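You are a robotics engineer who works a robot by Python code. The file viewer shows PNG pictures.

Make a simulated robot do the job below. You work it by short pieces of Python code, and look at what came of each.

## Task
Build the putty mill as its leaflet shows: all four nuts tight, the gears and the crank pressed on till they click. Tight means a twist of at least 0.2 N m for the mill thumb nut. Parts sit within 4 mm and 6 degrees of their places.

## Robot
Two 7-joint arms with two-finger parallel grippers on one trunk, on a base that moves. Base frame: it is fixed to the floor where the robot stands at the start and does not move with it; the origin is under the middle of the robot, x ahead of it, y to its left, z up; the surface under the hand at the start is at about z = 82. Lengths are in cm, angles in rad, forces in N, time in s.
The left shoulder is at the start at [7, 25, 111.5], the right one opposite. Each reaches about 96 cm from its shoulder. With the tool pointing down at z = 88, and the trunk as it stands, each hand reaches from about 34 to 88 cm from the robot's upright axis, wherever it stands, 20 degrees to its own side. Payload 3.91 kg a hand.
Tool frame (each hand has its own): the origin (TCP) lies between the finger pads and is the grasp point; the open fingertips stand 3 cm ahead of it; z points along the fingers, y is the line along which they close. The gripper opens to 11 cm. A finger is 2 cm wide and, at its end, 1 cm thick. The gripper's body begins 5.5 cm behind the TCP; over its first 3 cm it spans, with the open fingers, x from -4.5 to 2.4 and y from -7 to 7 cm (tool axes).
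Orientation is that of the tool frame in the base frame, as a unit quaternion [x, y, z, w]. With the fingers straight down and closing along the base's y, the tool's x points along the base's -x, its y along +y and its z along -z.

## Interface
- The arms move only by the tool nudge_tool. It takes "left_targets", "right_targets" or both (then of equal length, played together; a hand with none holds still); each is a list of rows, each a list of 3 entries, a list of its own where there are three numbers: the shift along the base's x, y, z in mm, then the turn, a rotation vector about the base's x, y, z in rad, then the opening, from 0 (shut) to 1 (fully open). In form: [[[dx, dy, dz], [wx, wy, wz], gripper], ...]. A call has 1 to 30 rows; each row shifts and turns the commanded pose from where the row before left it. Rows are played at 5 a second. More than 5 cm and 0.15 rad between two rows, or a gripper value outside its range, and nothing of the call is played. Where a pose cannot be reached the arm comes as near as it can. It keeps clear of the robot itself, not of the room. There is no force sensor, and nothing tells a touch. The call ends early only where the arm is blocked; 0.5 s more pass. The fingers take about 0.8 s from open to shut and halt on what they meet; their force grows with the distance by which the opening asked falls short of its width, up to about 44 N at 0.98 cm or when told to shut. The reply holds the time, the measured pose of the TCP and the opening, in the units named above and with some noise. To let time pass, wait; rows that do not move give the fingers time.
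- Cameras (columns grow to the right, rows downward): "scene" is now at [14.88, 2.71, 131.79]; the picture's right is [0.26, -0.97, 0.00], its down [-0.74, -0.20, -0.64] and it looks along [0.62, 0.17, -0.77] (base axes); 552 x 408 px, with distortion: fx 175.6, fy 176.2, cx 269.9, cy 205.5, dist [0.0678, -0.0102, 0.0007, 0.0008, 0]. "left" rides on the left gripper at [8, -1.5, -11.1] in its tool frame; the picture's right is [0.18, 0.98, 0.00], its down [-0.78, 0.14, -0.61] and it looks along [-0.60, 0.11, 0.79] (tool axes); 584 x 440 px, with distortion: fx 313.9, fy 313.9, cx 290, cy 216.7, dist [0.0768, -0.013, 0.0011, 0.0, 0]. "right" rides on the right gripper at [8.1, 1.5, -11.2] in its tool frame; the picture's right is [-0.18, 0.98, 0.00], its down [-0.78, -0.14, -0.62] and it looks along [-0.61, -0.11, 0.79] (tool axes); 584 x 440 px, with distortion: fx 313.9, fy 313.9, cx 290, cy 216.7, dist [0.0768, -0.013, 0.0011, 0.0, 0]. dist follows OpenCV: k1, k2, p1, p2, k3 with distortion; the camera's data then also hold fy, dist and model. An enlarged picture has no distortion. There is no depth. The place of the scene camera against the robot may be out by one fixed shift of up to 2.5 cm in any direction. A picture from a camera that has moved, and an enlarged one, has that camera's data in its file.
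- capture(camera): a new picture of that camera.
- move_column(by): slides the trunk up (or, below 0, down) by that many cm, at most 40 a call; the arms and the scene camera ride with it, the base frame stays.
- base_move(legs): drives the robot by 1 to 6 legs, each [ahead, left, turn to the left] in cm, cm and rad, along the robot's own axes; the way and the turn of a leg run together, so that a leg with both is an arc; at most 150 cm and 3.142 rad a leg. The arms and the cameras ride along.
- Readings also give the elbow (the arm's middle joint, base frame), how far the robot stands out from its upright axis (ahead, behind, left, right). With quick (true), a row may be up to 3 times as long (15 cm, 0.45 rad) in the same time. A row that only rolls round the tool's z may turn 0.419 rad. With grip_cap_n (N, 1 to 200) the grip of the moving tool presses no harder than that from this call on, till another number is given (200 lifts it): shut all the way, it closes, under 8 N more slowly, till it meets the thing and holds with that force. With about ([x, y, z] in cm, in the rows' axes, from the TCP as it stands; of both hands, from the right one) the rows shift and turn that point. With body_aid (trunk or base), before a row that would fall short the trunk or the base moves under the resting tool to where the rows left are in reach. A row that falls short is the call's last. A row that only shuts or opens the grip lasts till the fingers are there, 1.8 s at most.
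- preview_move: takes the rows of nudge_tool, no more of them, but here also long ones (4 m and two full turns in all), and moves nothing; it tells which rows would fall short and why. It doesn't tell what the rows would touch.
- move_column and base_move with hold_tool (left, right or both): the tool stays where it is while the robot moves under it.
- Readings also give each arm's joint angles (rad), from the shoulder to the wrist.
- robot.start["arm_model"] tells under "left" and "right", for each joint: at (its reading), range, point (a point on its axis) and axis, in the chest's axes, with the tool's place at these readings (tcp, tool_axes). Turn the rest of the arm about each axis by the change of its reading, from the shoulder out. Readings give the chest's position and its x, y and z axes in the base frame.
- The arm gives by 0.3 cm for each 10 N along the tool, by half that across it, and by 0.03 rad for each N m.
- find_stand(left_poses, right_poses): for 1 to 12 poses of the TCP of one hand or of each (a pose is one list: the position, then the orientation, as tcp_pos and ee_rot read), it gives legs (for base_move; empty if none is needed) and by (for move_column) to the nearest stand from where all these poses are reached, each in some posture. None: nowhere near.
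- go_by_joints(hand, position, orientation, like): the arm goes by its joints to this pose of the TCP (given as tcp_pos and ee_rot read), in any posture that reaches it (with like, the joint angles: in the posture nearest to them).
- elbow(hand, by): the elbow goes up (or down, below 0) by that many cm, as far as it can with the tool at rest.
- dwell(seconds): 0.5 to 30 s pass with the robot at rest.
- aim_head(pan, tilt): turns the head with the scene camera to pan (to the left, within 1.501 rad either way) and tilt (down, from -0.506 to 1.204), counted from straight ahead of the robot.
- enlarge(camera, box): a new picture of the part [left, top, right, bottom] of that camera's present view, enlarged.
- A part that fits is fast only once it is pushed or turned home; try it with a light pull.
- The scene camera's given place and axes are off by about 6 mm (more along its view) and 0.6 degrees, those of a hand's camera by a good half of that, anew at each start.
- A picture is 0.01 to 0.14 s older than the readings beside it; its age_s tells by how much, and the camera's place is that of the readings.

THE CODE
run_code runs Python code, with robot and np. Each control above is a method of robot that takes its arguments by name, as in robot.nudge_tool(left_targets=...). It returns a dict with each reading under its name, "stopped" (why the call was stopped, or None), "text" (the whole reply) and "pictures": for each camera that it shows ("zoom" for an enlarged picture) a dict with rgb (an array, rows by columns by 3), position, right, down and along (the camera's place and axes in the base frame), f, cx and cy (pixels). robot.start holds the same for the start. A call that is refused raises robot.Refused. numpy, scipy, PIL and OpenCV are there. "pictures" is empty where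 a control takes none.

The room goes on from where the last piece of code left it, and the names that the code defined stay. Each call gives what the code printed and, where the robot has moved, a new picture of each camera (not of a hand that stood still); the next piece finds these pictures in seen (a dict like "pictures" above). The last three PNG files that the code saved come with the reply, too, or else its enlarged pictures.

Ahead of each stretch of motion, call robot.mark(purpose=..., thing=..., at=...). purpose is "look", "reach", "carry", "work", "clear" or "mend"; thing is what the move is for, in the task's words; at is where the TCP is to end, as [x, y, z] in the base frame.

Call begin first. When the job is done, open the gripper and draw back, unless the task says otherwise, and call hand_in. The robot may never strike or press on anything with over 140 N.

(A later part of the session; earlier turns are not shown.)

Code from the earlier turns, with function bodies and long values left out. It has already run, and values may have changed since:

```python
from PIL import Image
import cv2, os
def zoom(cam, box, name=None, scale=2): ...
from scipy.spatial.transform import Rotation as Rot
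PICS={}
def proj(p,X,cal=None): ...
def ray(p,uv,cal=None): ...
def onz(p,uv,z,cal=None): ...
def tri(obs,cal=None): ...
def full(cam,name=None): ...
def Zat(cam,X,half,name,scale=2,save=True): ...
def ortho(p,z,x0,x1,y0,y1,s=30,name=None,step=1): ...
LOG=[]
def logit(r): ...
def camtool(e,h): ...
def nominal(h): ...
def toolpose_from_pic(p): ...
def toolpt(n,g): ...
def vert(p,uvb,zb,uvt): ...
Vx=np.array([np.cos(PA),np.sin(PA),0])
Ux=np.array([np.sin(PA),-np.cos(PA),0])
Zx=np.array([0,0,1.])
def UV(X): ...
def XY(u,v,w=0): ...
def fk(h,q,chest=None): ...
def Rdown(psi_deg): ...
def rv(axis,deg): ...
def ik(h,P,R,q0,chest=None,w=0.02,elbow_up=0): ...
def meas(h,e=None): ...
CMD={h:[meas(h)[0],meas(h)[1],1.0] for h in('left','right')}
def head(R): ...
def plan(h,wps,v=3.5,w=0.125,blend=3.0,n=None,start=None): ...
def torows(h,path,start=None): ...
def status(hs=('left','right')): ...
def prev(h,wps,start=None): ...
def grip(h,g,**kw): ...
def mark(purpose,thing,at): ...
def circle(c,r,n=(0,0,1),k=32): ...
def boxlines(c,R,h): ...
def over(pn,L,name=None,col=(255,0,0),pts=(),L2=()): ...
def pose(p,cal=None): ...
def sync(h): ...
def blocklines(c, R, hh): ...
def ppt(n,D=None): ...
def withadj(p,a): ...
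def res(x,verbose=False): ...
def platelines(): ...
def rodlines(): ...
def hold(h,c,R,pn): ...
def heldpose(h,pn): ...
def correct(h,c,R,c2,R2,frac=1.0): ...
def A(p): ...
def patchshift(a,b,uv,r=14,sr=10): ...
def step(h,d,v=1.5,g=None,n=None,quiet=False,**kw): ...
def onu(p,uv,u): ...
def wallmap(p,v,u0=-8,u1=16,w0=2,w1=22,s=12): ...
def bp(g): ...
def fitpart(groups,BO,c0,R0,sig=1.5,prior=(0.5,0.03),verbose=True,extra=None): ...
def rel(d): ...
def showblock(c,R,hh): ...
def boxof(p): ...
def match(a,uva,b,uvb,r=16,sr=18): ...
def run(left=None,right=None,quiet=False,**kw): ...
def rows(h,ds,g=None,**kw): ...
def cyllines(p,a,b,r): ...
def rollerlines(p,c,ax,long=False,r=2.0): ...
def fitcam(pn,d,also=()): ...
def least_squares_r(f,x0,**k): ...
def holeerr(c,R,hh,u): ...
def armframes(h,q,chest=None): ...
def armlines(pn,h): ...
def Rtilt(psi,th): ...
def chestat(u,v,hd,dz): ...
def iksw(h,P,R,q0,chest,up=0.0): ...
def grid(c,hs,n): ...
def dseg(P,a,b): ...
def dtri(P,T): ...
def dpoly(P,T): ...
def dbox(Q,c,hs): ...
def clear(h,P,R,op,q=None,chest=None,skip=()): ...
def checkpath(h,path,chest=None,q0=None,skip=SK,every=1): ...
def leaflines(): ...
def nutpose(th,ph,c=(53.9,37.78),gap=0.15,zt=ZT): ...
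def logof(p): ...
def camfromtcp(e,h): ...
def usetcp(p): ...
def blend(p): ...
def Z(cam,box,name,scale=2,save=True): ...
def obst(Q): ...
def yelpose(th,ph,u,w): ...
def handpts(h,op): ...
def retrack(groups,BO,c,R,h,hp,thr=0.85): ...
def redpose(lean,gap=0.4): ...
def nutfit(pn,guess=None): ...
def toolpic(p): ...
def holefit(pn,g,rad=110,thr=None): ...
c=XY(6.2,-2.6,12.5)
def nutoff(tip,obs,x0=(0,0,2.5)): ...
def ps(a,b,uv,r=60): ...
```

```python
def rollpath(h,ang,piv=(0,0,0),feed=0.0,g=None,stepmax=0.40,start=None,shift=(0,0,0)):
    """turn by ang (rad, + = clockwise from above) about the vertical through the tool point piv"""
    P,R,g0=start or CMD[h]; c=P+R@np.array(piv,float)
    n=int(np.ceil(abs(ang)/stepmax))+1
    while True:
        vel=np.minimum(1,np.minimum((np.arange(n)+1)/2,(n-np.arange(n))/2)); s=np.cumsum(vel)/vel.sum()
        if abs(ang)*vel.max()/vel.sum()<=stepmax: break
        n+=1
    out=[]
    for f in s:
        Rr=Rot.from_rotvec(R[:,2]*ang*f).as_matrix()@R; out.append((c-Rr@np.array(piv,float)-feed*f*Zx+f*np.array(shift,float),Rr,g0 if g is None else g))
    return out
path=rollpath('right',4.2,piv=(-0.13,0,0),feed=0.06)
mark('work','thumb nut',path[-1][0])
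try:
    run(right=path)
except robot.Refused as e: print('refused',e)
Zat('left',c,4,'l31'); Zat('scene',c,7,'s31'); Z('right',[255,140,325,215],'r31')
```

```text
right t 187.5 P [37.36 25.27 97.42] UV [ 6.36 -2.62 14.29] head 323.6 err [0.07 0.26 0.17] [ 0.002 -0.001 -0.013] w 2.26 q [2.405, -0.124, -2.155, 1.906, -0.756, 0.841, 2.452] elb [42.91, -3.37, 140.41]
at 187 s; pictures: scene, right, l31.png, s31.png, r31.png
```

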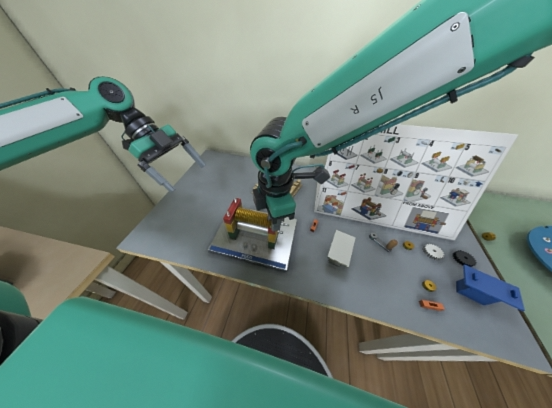

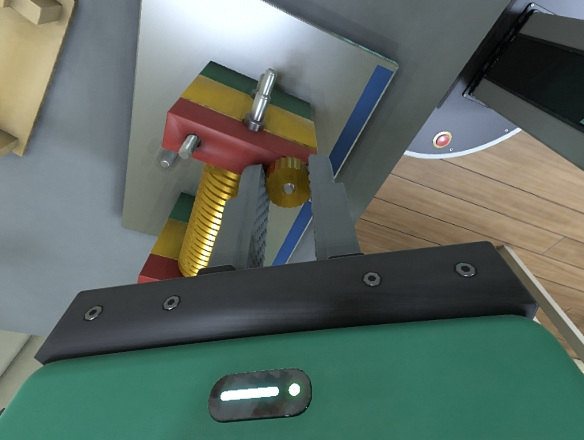

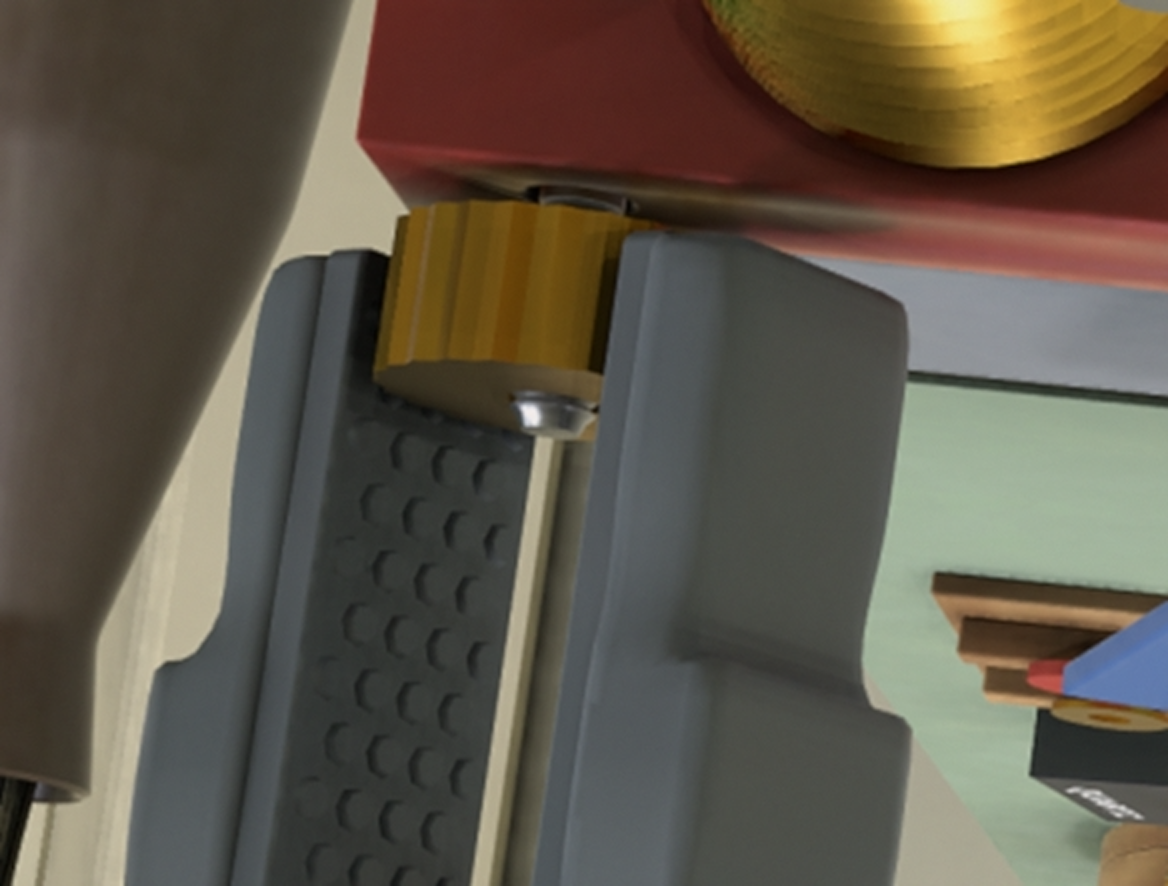

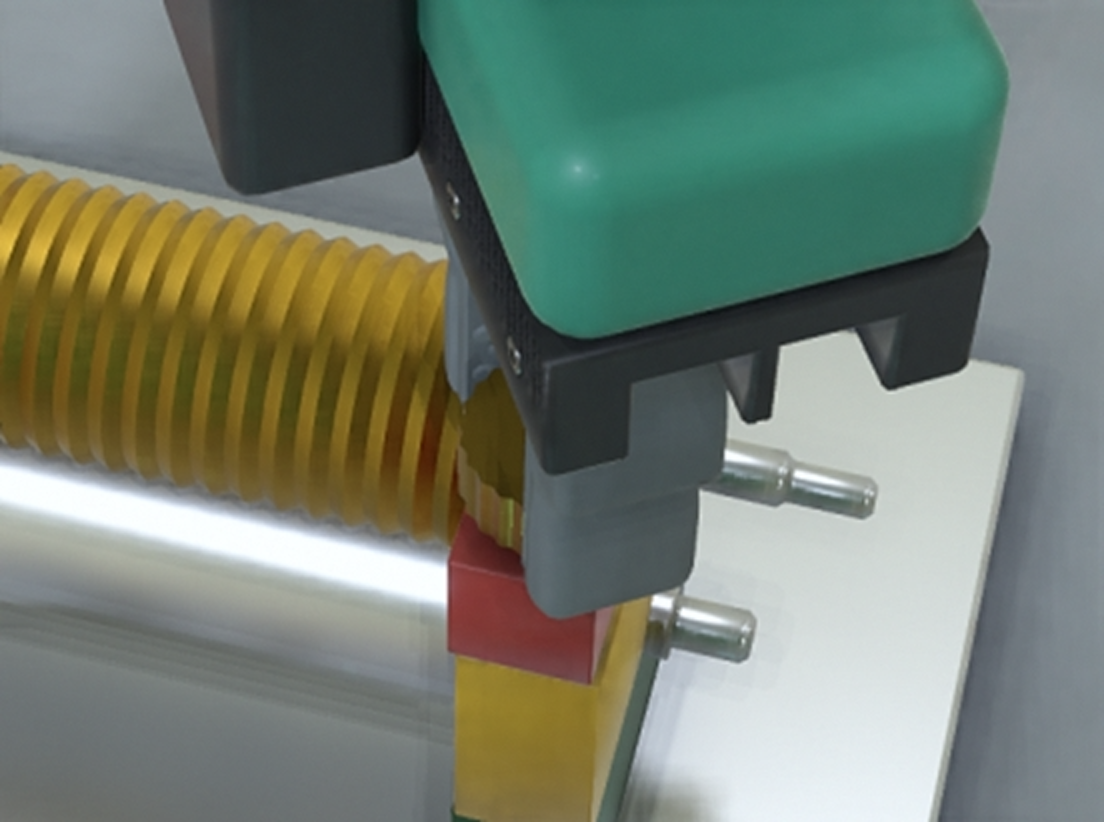

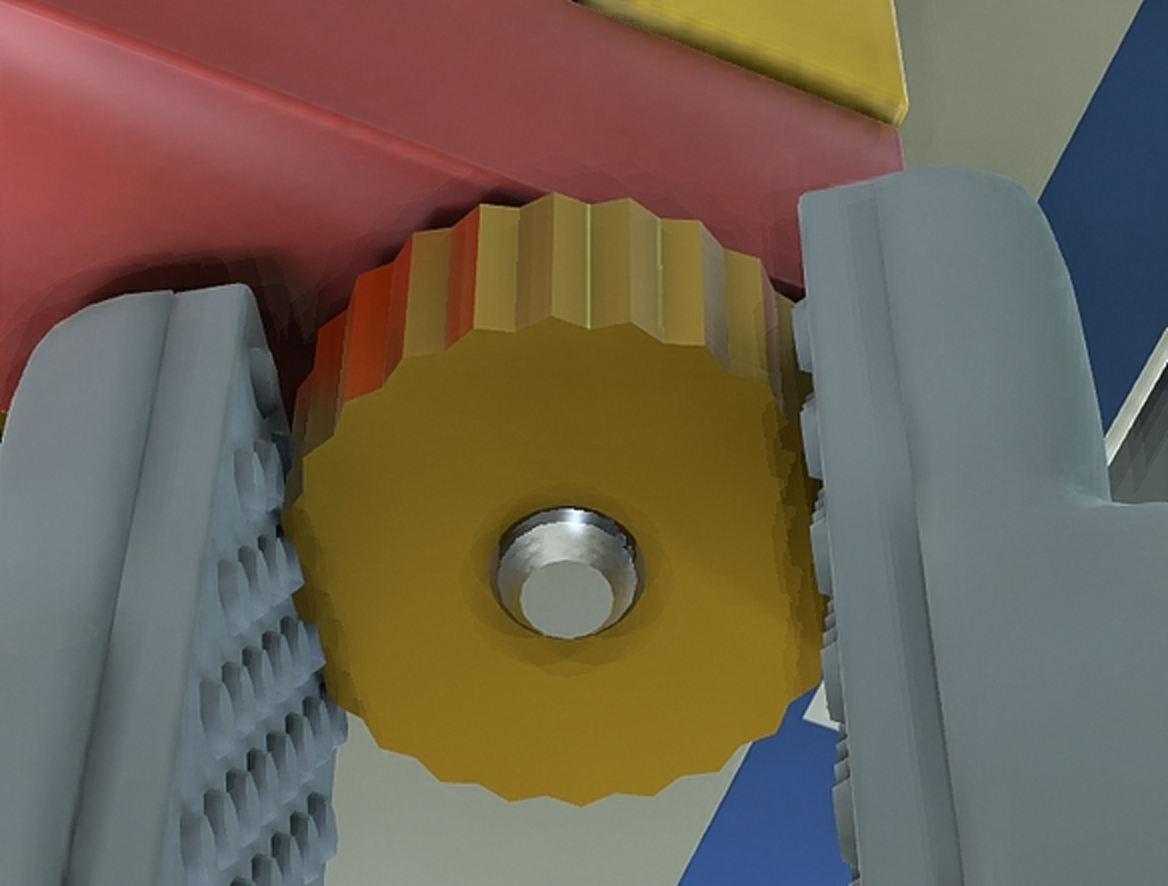

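```python
P,R,g=CMD['right']; ax=P+R@np.array([-0.13,0,0])
GO=3.6/11
path=[(P,R,GO)]+rollpath('right',-5.3,g=GO,shift=ax-P+0.03*Zx)
mark('work','thumb nut',path[-1][0])
run(right=path)
Zat('left',c,4,'l32'); Z('right',[245,130,335,220],'r32')
```

```text
right t 191.5 P [37.14 25.34 97.08] UV [ 6.22 -2.8  13.95] head 268.2 err [-0.04  0.26 -0.2 ] [-0.001  0.001  0.003] w 3.55 q [1.784, 0.08, -1.63, 1.904, -1.384, 1.461, -2.496] elb [56.61, -6.02, 120.2]
at 192 s; pictures: scene, right, l32.png, r32.png
```

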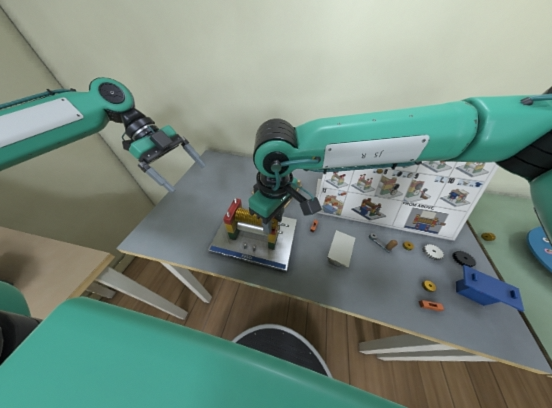

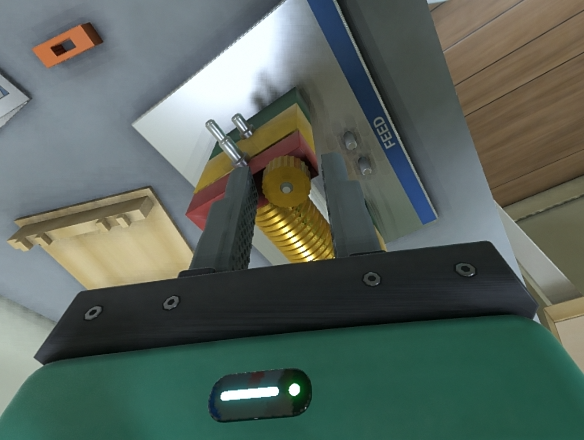

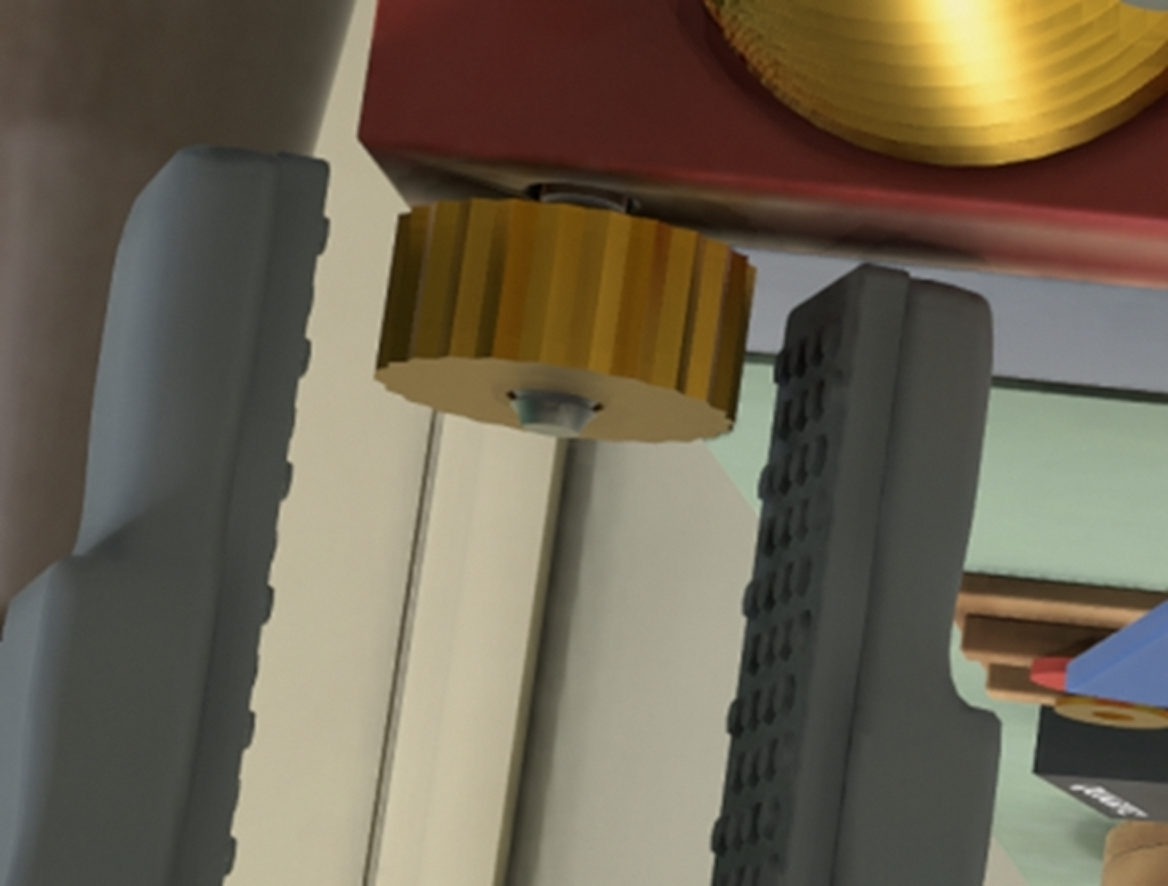

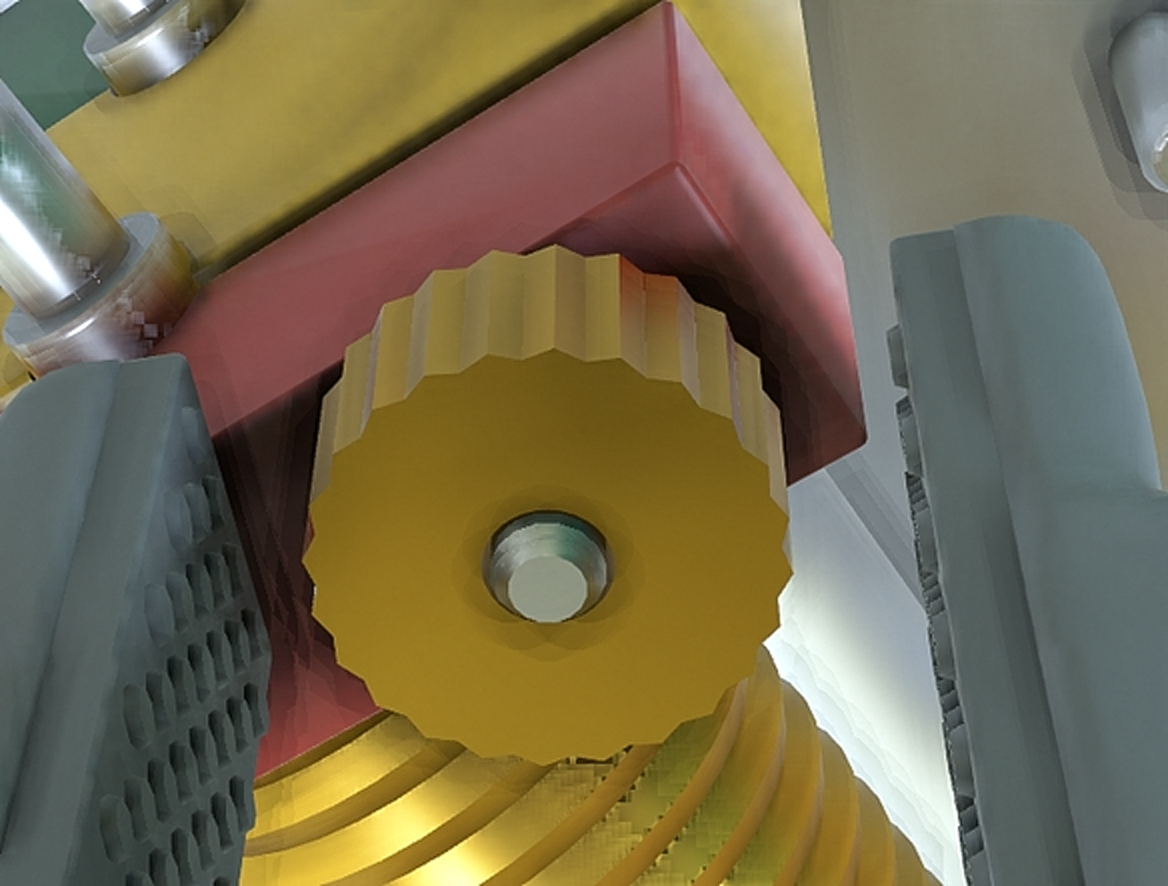

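```python
BOXN=[245,130,335,220]
TB=np.array([0.08,0.08,0])   # camera bias in the tool frame (from the fingertips)
def tipblob(pn,g=(560,570),show=False):
    """the grey rod and hole inside the brass nut: bounding box"""
    im=PICS[pn]['rgb'].astype(float); im=cv2.GaussianBlur(im,(0,0),1.2)
    yel=(im[...,2]<0.42*im[...,0])&(im[...,0]>55)&(im[...,1]>0.55*im[...,0])
    m=(~yel).astype(np.uint8); m=cv2.morphologyEx(m,cv2.MORPH_OPEN,np.ones((5,5),np.uint8))
    n,lab,st,ce=cv2.connectedComponentsWithStats(m); best=None
    for i in range(1,n):
        x,y,w,h,a=st[i]
        if 90<w<150 and 80<h<190:
            dd=np.hypot(ce[i][0]-g[0],ce[i][1]-g[1])
            if best is None or dd<best[0]: best=(dd,x,y,w,h,ce[i])
    return best
def tiptool(pn,ztip):
    b=tipblob(pn)
    if b is None: return None
    _,x,y,w,h,ce=b; q=toolpic(pn)
    far=onz(q,(ce[0],y+h),ztip); X=far+np.array([0.19,0.02,0])-TB
    near=onz(q,(ce[0],y),ztip); X[1]=(onz(q,ce,ztip)-TB)[1]
    return X,(near[0]-far[0]),b
print(tiptool('r32',1.73), onz(toolpic('r32'),(548,590),1.73)-TB, onz(toolpic('r31'),(567,598),1.9)-TB)
q=toolpic('r32'); print([np.linalg.norm(onz(q,(303,562),z)-onz(q,(793,572),z)) for z in (1.8,1.95,2.12)], np.linalg.norm(onz(toolpic('r31'),(554,316),2.12)-onz(toolpic('r31'),(581,806),2.12)),[np.linalg.norm(onz(q,(554,349),z)-onz(q,(540,765),z)) for z in (1.8,1.95,2.12)])
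```

```text
(array([ 0.0268, -0.0576,  1.73  ]), np.float64(0.6550169950867719), (np.float64(13.6791541149661), np.int32(482), np.int32(511), np.int32(132), np.int32(113), array([547.1895, 565.2031]))) [ 0.0369 -0.0803  1.73  ] [-0.1259  0.0006  1.9   ]
[np.float64(2.455573406089433), np.float64(2.483573605125368), np.float64(2.515307164032761)] 2.4847044802370872 [np.float64(2.4605136852448704), np.float64(2.488570216866628), np.float64(2.520367619371288)]
at 192 s; pictures: none, as the robot has not moved
```

```python
NST=[]
def turn(ang,corr=(0,0,0),feed=0.09,name=None):
    P,R,g=CMD['right']; P=P+R@np.array(corr,float)
    path=([(P,R,g)] if np.linalg.norm(corr)>0.02 else [])+[(P,R,0.0)]
    run(right=path,quiet=True); a=Z('right',BOXN,'na',save=False); w0=LOG[-1]['right_gripper_width']
    run(right=rollpath('right',ang,feed=feed)); b=Z('right',BOXN,'nb',save=False)
    print('width',w0,'blob',tipblob('na'),tipblob('nb'))
    Image.fromarray(np.concatenate([a['rgb'][150:850,250:850],b['rgb'][150:850,250:850]],1)).save((name or 'nab')+'.png')
def back(ang,rise=0.09):
    P,R,g=CMD['right']; run(right=[(P,R,GO)]+rollpath('right',-ang,g=GO,feed=-rise))
mark('work','thumb nut',CMD['right'][0])
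turn(5.3,(0.03,-0.08,-0.05))
back(5.3)
Zat('left',c,4,'l33'); Z('right',BOXN,'r33'); print(tiptool('r33',1.78))
```

```text
right t 196.3 P [37.29 25.24 97.21] UV [ 6.37 -2.69 14.08] head 324.0 err [ 0.03  0.19 -0.03] [ 0.     0.    -0.006] w 2.33 q [2.391, -0.12, -2.145, 1.908, -0.778, 0.848, 2.466] elb [43.16, -3.41, 139.44]
width 2.35 blob (np.float64(18.236972180660395), np.int32(499), np.int32(498), np.int32(132), np.int32(111), array([563.9913, 552.2051])) (np.float64(10.40841958871691), np.int32(498), np.int32(499), np.int32(133), np.int32(125), array([563.3838, 560.157 ]))
right t 200.3 P [37.29 25.28 97.28] UV [ 6.33 -2.68 14.15] head 268.1 err [ 0.03  0.23 -0.05] [-0.003  0.003  0.001] w 3.62 q [1.78, 0.084, -1.62, 1.902, -1.382, 1.473, -2.494] elb [56.68, -6.43, 119.87]
(array([0.0185, 0.0106, 1.78  ]), np.float64(0.7011167255159156), (np.float64(14.438425676043225), np.int32(496), np.int32(497), np.int32(131), np.int32(121), array([560.2505, 555.5637])))
at 200 s; pictures: scene, nab.png, l33.png, r33.png
```

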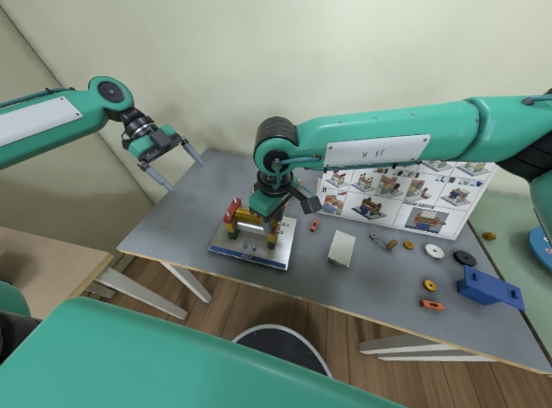

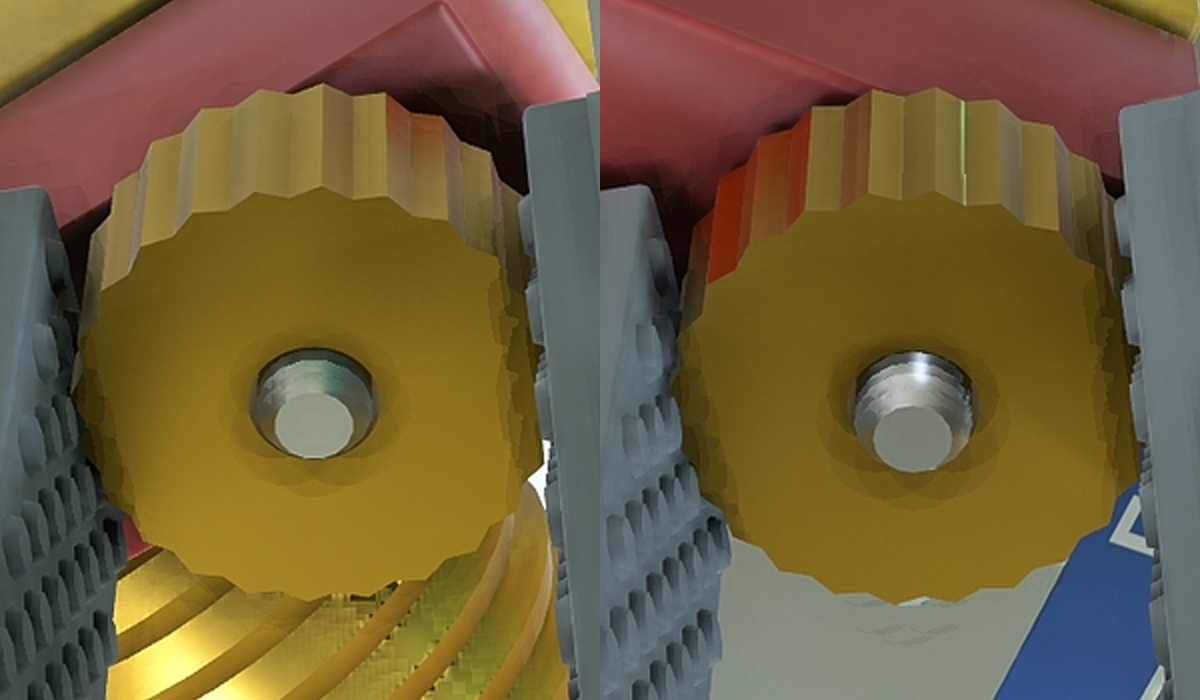

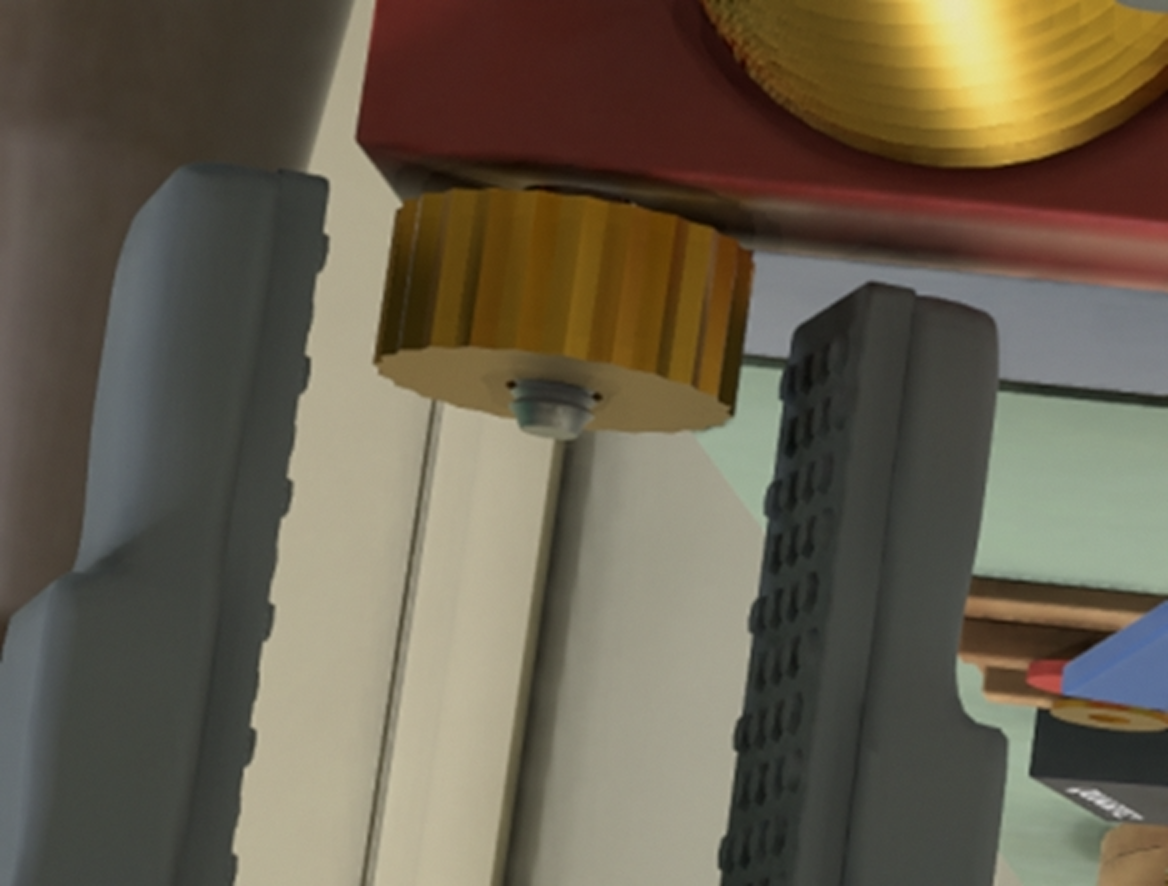

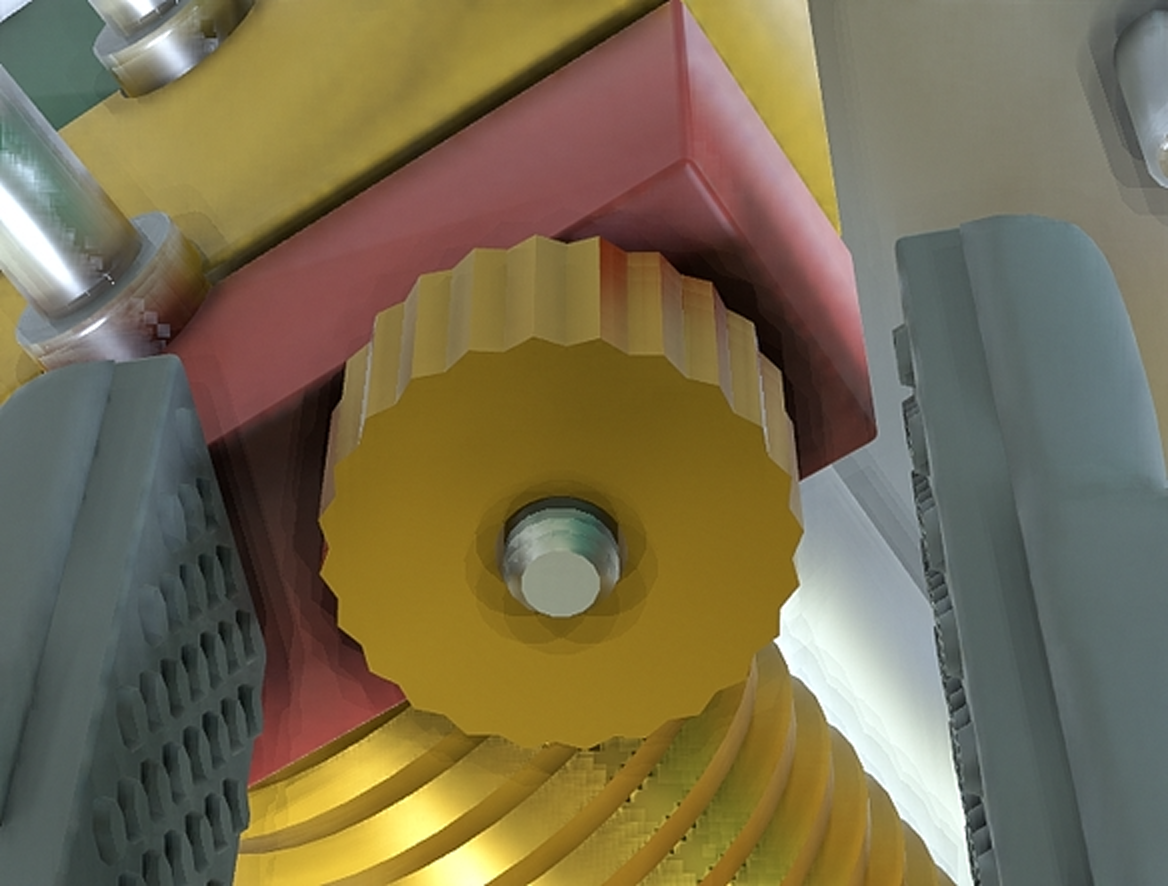

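```python
mark('work','thumb nut',CMD['right'][0])
turn(5.4,(0,0,0))
back(5.4)
Zat('left',c,4,'l34'); Z('right',BOXN,'r34',save=False); print(tiptool('r34',1.78))
Zat('left',XY(6.2,-2.6,11),2.2,'l34b')
```

```text
right t 204.9 P [37.14 25.32 97.09] UV [ 6.24 -2.8  13.96] head 318.3 err [-0.12  0.27 -0.15] [-0.004  0.001 -0.006] w 2.4 q [2.377, -0.113, -2.138, 1.901, -0.787, 0.862, 2.569] elb [43.31, -3.2, 139.29]
width 2.4 blob (np.float64(20.144042049249173), np.int32(499), np.int32(492), np.int32(132), np.int32(121), array([564.338 , 550.3286])) (np.float64(13.839845609584312), np.int32(499), np.int32(492), np.int32(133), np.int32(133), array([564.6417, 556.9618]))
right t 208.7 P [37.25 25.26 97.34] UV [ 6.33 -2.72 14.21] head 268.2 err [-0.01  0.21  0.01] [-0.    -0.003  0.003] w 3.63 q [1.772, 0.084, -1.618, 1.908, -1.396, 1.478, -2.491] elb [56.69, -6.25, 119.75]
(array([-0.0212, -0.004 ,  1.78  ]), np.float64(0.7484804722925995), (np.float64(11.701418913049524), np.int32(493), np.int32(496), np.int32(131), np.int32(129), array([557.9152, 558.4858])))
at 209 s; pictures: scene, nab.png, l34.png, l34b.png
```

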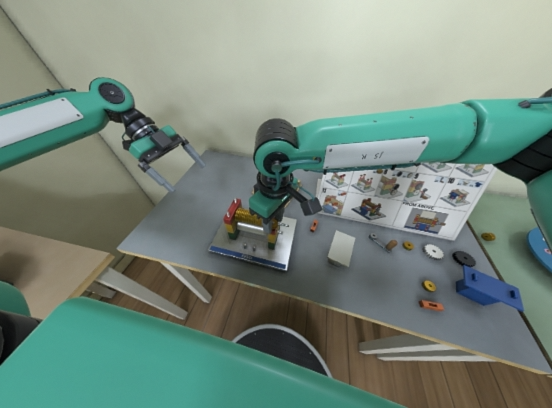

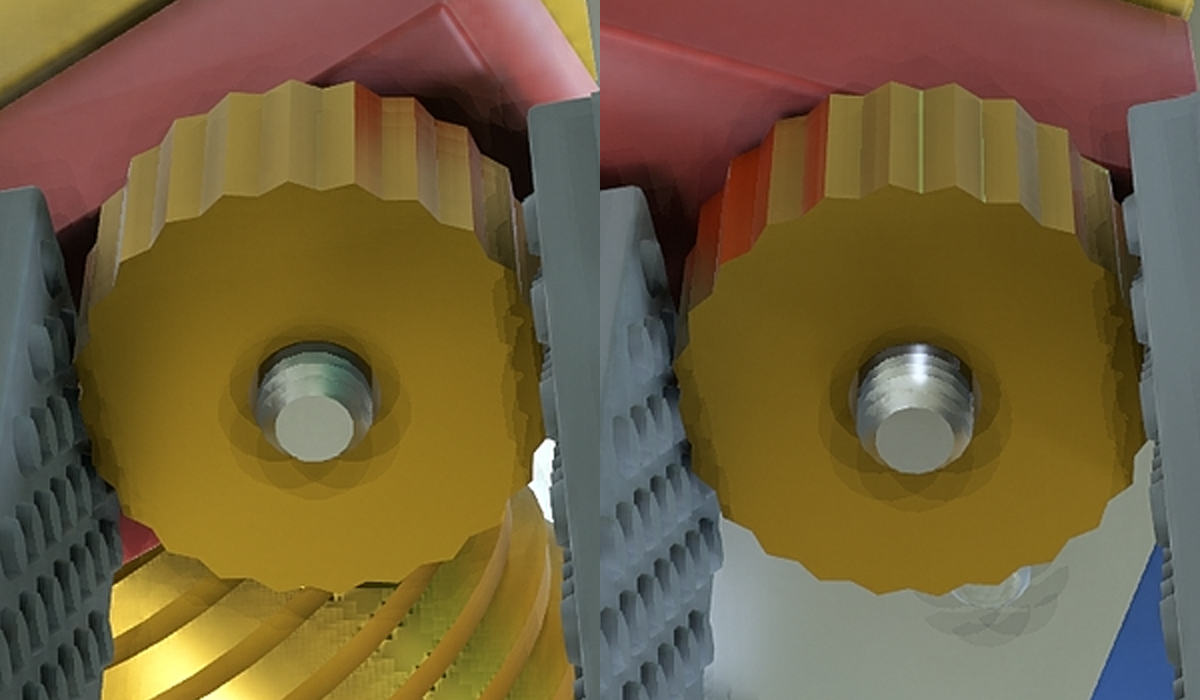

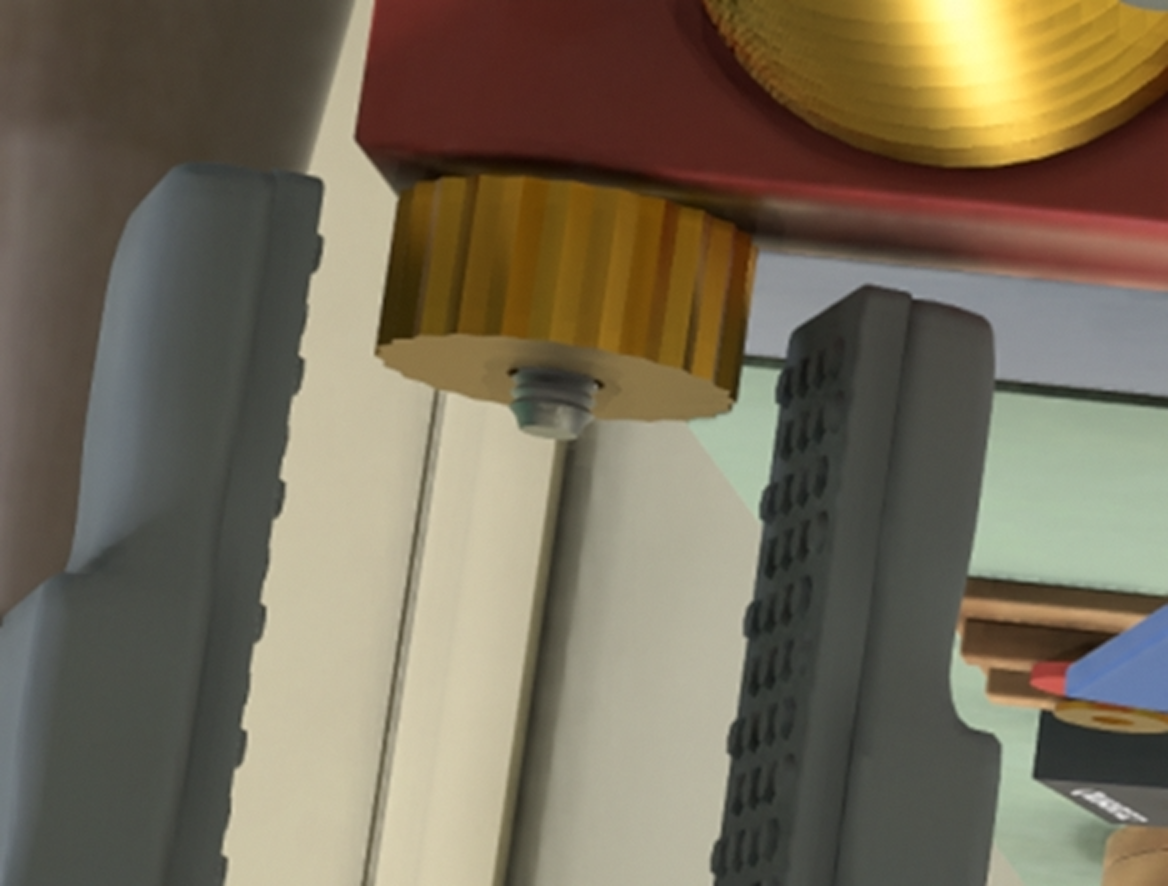

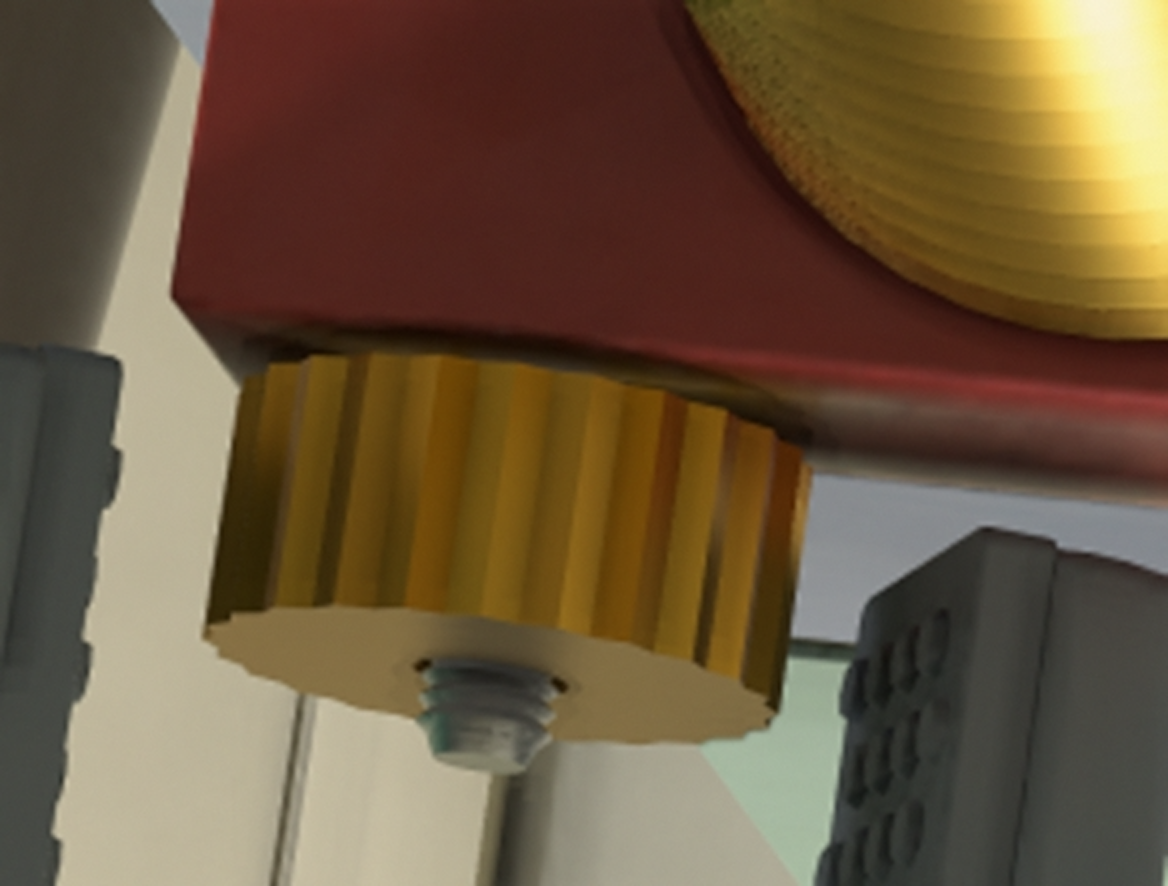

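```python
mark('work','thumb nut',CMD['right'][0])
Zat('scene',XY(0,0,3),16,'sref',save=False)
turn(5.4,(0,0,0.12))
Zat('left',c,4,'l35'); Z('scene',PICS['sref']['box'],'s35',save=False)
def platecheck(name='sx',ref='sref'):
    Z('scene',PICS[ref]['box'],name,save=False); out=[]
    for X in [XY(-11.9,-8.9,0),XY(11.9,-8.9,0),XY(0,-7.8,0),XY(-1.4,-5.5,1.5)]:
        uv=proj(PICS[ref],X)
        try: out.append(patchshift(PICS[ref],PICS[name],uv,30,25))
        except Exception as e: out.append(None)
    print('plate shift px (%.0f px/cm)'%(PICS[ref]['f']/np.linalg.norm(pose(PICS[ref])[1]-XY(0,-8,0))),out)
platecheck()
```

```text
right t 213.3 P [37.27 25.28 97.11] UV [ 6.32 -2.7  13.98] head 318.7 err [ 0.01  0.23 -0.01] [-0.     0.004  0.001] w 2.43 q [2.356, -0.101, -2.122, 1.908, -0.826, 0.873, 2.594] elb [44.15, -3.49, 138.94]
width 2.44 blob (np.float64(9.25281023206439), np.int32(499), np.int32(498), np.int32(132), np.int32(131), array([564.1216, 561.7158])) (np.float64(4.671084559236766), np.int32(498), np.int32(502), np.int32(132), np.int32(143), array([564.2643, 571.9066]))
plate shift px (35 px/cm) [None, None, (array([ 1.58, -2.17], dtype=float32), 0.97), (array([ 1.52, -2.28], dtype=float32), 0.93)]
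at 213 s; pictures: scene, right, nab.png, l35.png
```

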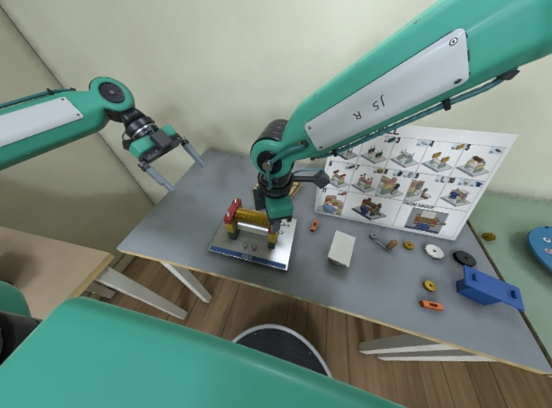

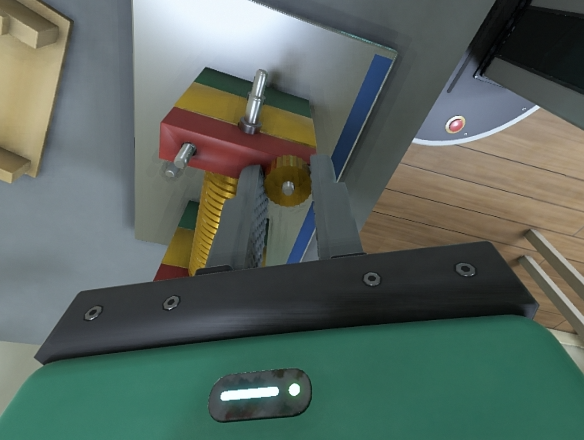

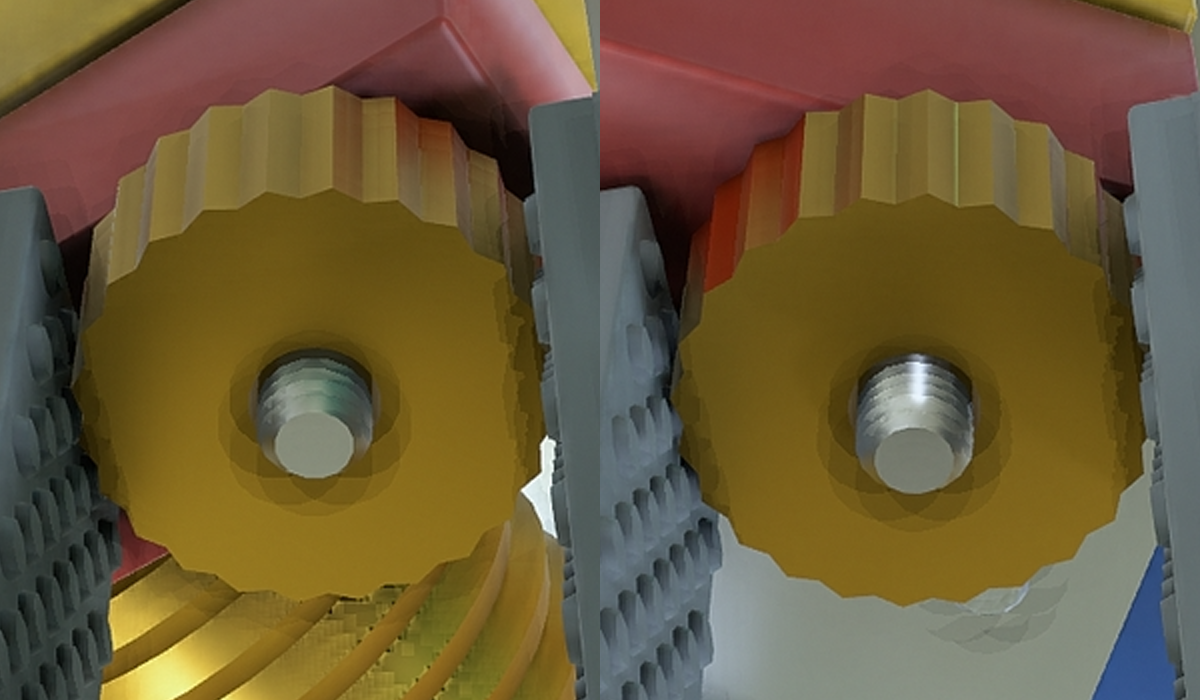

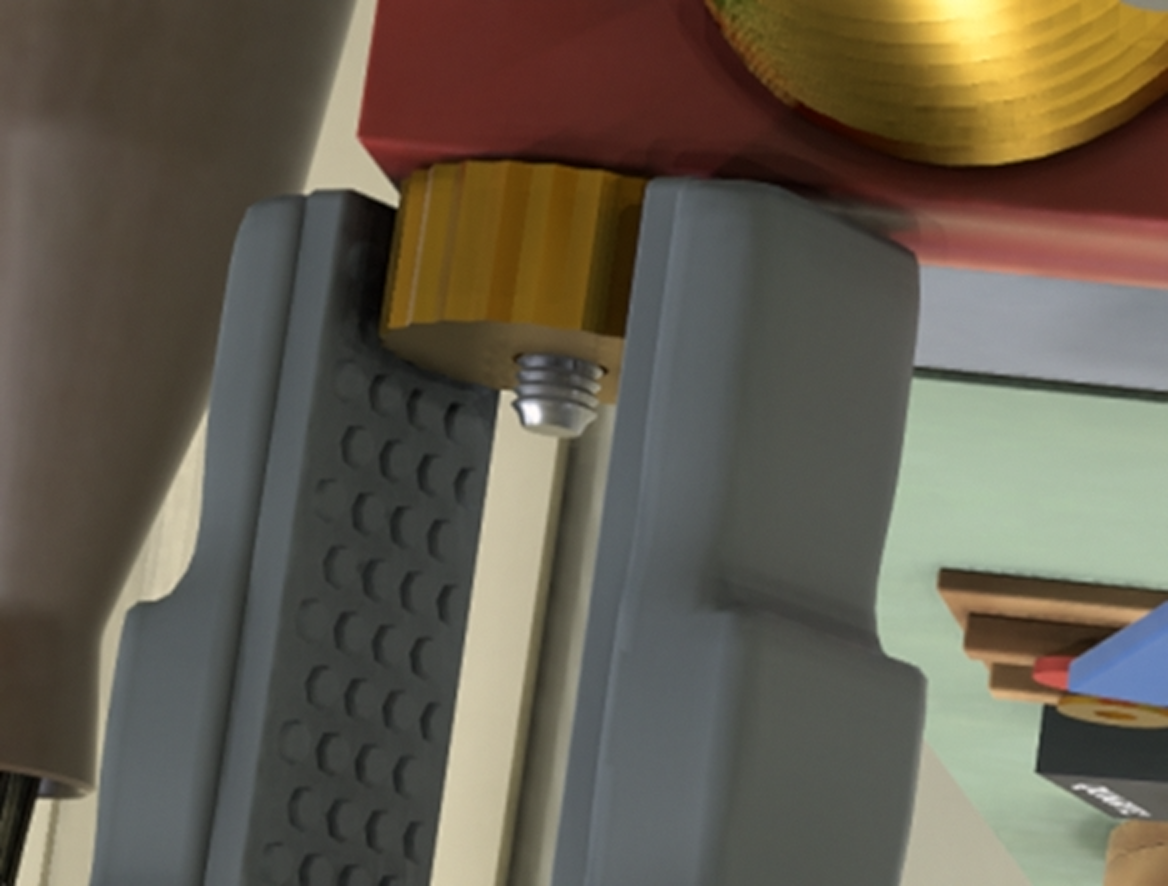

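```python
from scipy.ndimage import map_coordinates as mc
def nutangle(pn,z=2.05):
    """phase of the 20 teeth in the tool frame (deg, mod 18) and the centre"""
    b=tipblob(pn); q=toolpic(pn); _,x,y,w,h,ce=b
    n=onz(q,(ce[0],y),z); C=n-0.335*np.array([0.985,0.17,0]); C[1]=onz(q,(x+w/2,y+55),z)[1]
    im=cv2.GaussianBlur(PICS[pn]['rgb'].astype(float),(0,0),1.0)
    def samp(r,a):
        uv=proj(q,C+r*np.stack([np.cos(a),np.sin(a),0*a],1)); return np.stack([mc(im[...,k],[uv[:,1],uv[:,0]],order=1) for k in range(3)],1)
    out=[]
    for a0 in(10,190):
        a=np.radians(a0+np.linspace(-45,45,360,endpoint=False)); ref=samp(1.08,a); s=0
        for r in np.linspace(1.15,1.26,12): s=s+np.clip(np.linalg.norm(samp(r,a)-ref,axis=1)/25,0,1)
        F=np.sum((s.mean()-s)*np.exp(1j*20*a)); out.append((round(np.degrees(np.angle(F))/20,2),round(abs(F)/360,2)))
    return out,C.round(2)
print(nutangle('na'),nutangle('nb'))
def camturn(a,b):
    """turn of the right hand about the vertical between two full pictures, from the still things (deg, + = clockwise)"""
    ga,gb=[cv2.cvtColor(p['rgb'],cv2.COLOR_RGB2GRAY) for p in(a,b)]
    m=np.zeros(ga.shape,np.uint8); m[:225]=255; m[140:,195:375]=0
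    pts=cv2.goodFeaturesToTrack(ga,80,0.02,8,mask=m); q,st,er=cv2.calcOpticalFlowPyrLK(ga,gb,pts,None,winSize=(15,15),maxLevel=3)
    k=st[:,0]==1; return pts[k,0],q[k,0]
f0=full('right')
mark('work','thumb nut',CMD['right'][0])
run(right=rollpath('right',0.3,stepmax=0.15))
Z('right',BOXN,'nc'); print(nutangle('nc'),tipblob('nc')); platecheck()
```

```text
([(np.float64(-4.07), np.float64(0.06)), (np.float64(-1.7), np.float64(0.12))], array([0.11, 0.08, 2.05])) ([(np.float64(-6.74), np.float64(0.25)), (np.float64(-7.97), np.float64(0.03))], array([0.09, 0.07, 2.05]))
right t 214.2 P [37.26 25.29 97.11] UV [ 6.31 -2.7  13.98] head 301.1 err [-0.    0.24 -0.01] [-0.001 -0.002 -0.006] w 2.43 q [2.412, -0.138, -2.168, 1.906, -0.738, 0.826, 2.834] elb [42.43, -2.76, 140.19]
([(np.float64(-3.04), np.float64(0.06)), (np.float64(0.23), np.float64(0.19))], array([0.09, 0.08, 2.05])) (np.float64(4.240760172538324), np.int32(498), np.int32(502), np.int32(133), np.int32(143), array([563.8422, 571.7949]))
plate shift px (35 px/cm) [None, None, (array([ 1.49, -1.69], dtype=float32), 0.98), (array([ 1.79, -1.87], dtype=float32), 0.98)]
at 214 s; pictures: scene, right, nc.png
```

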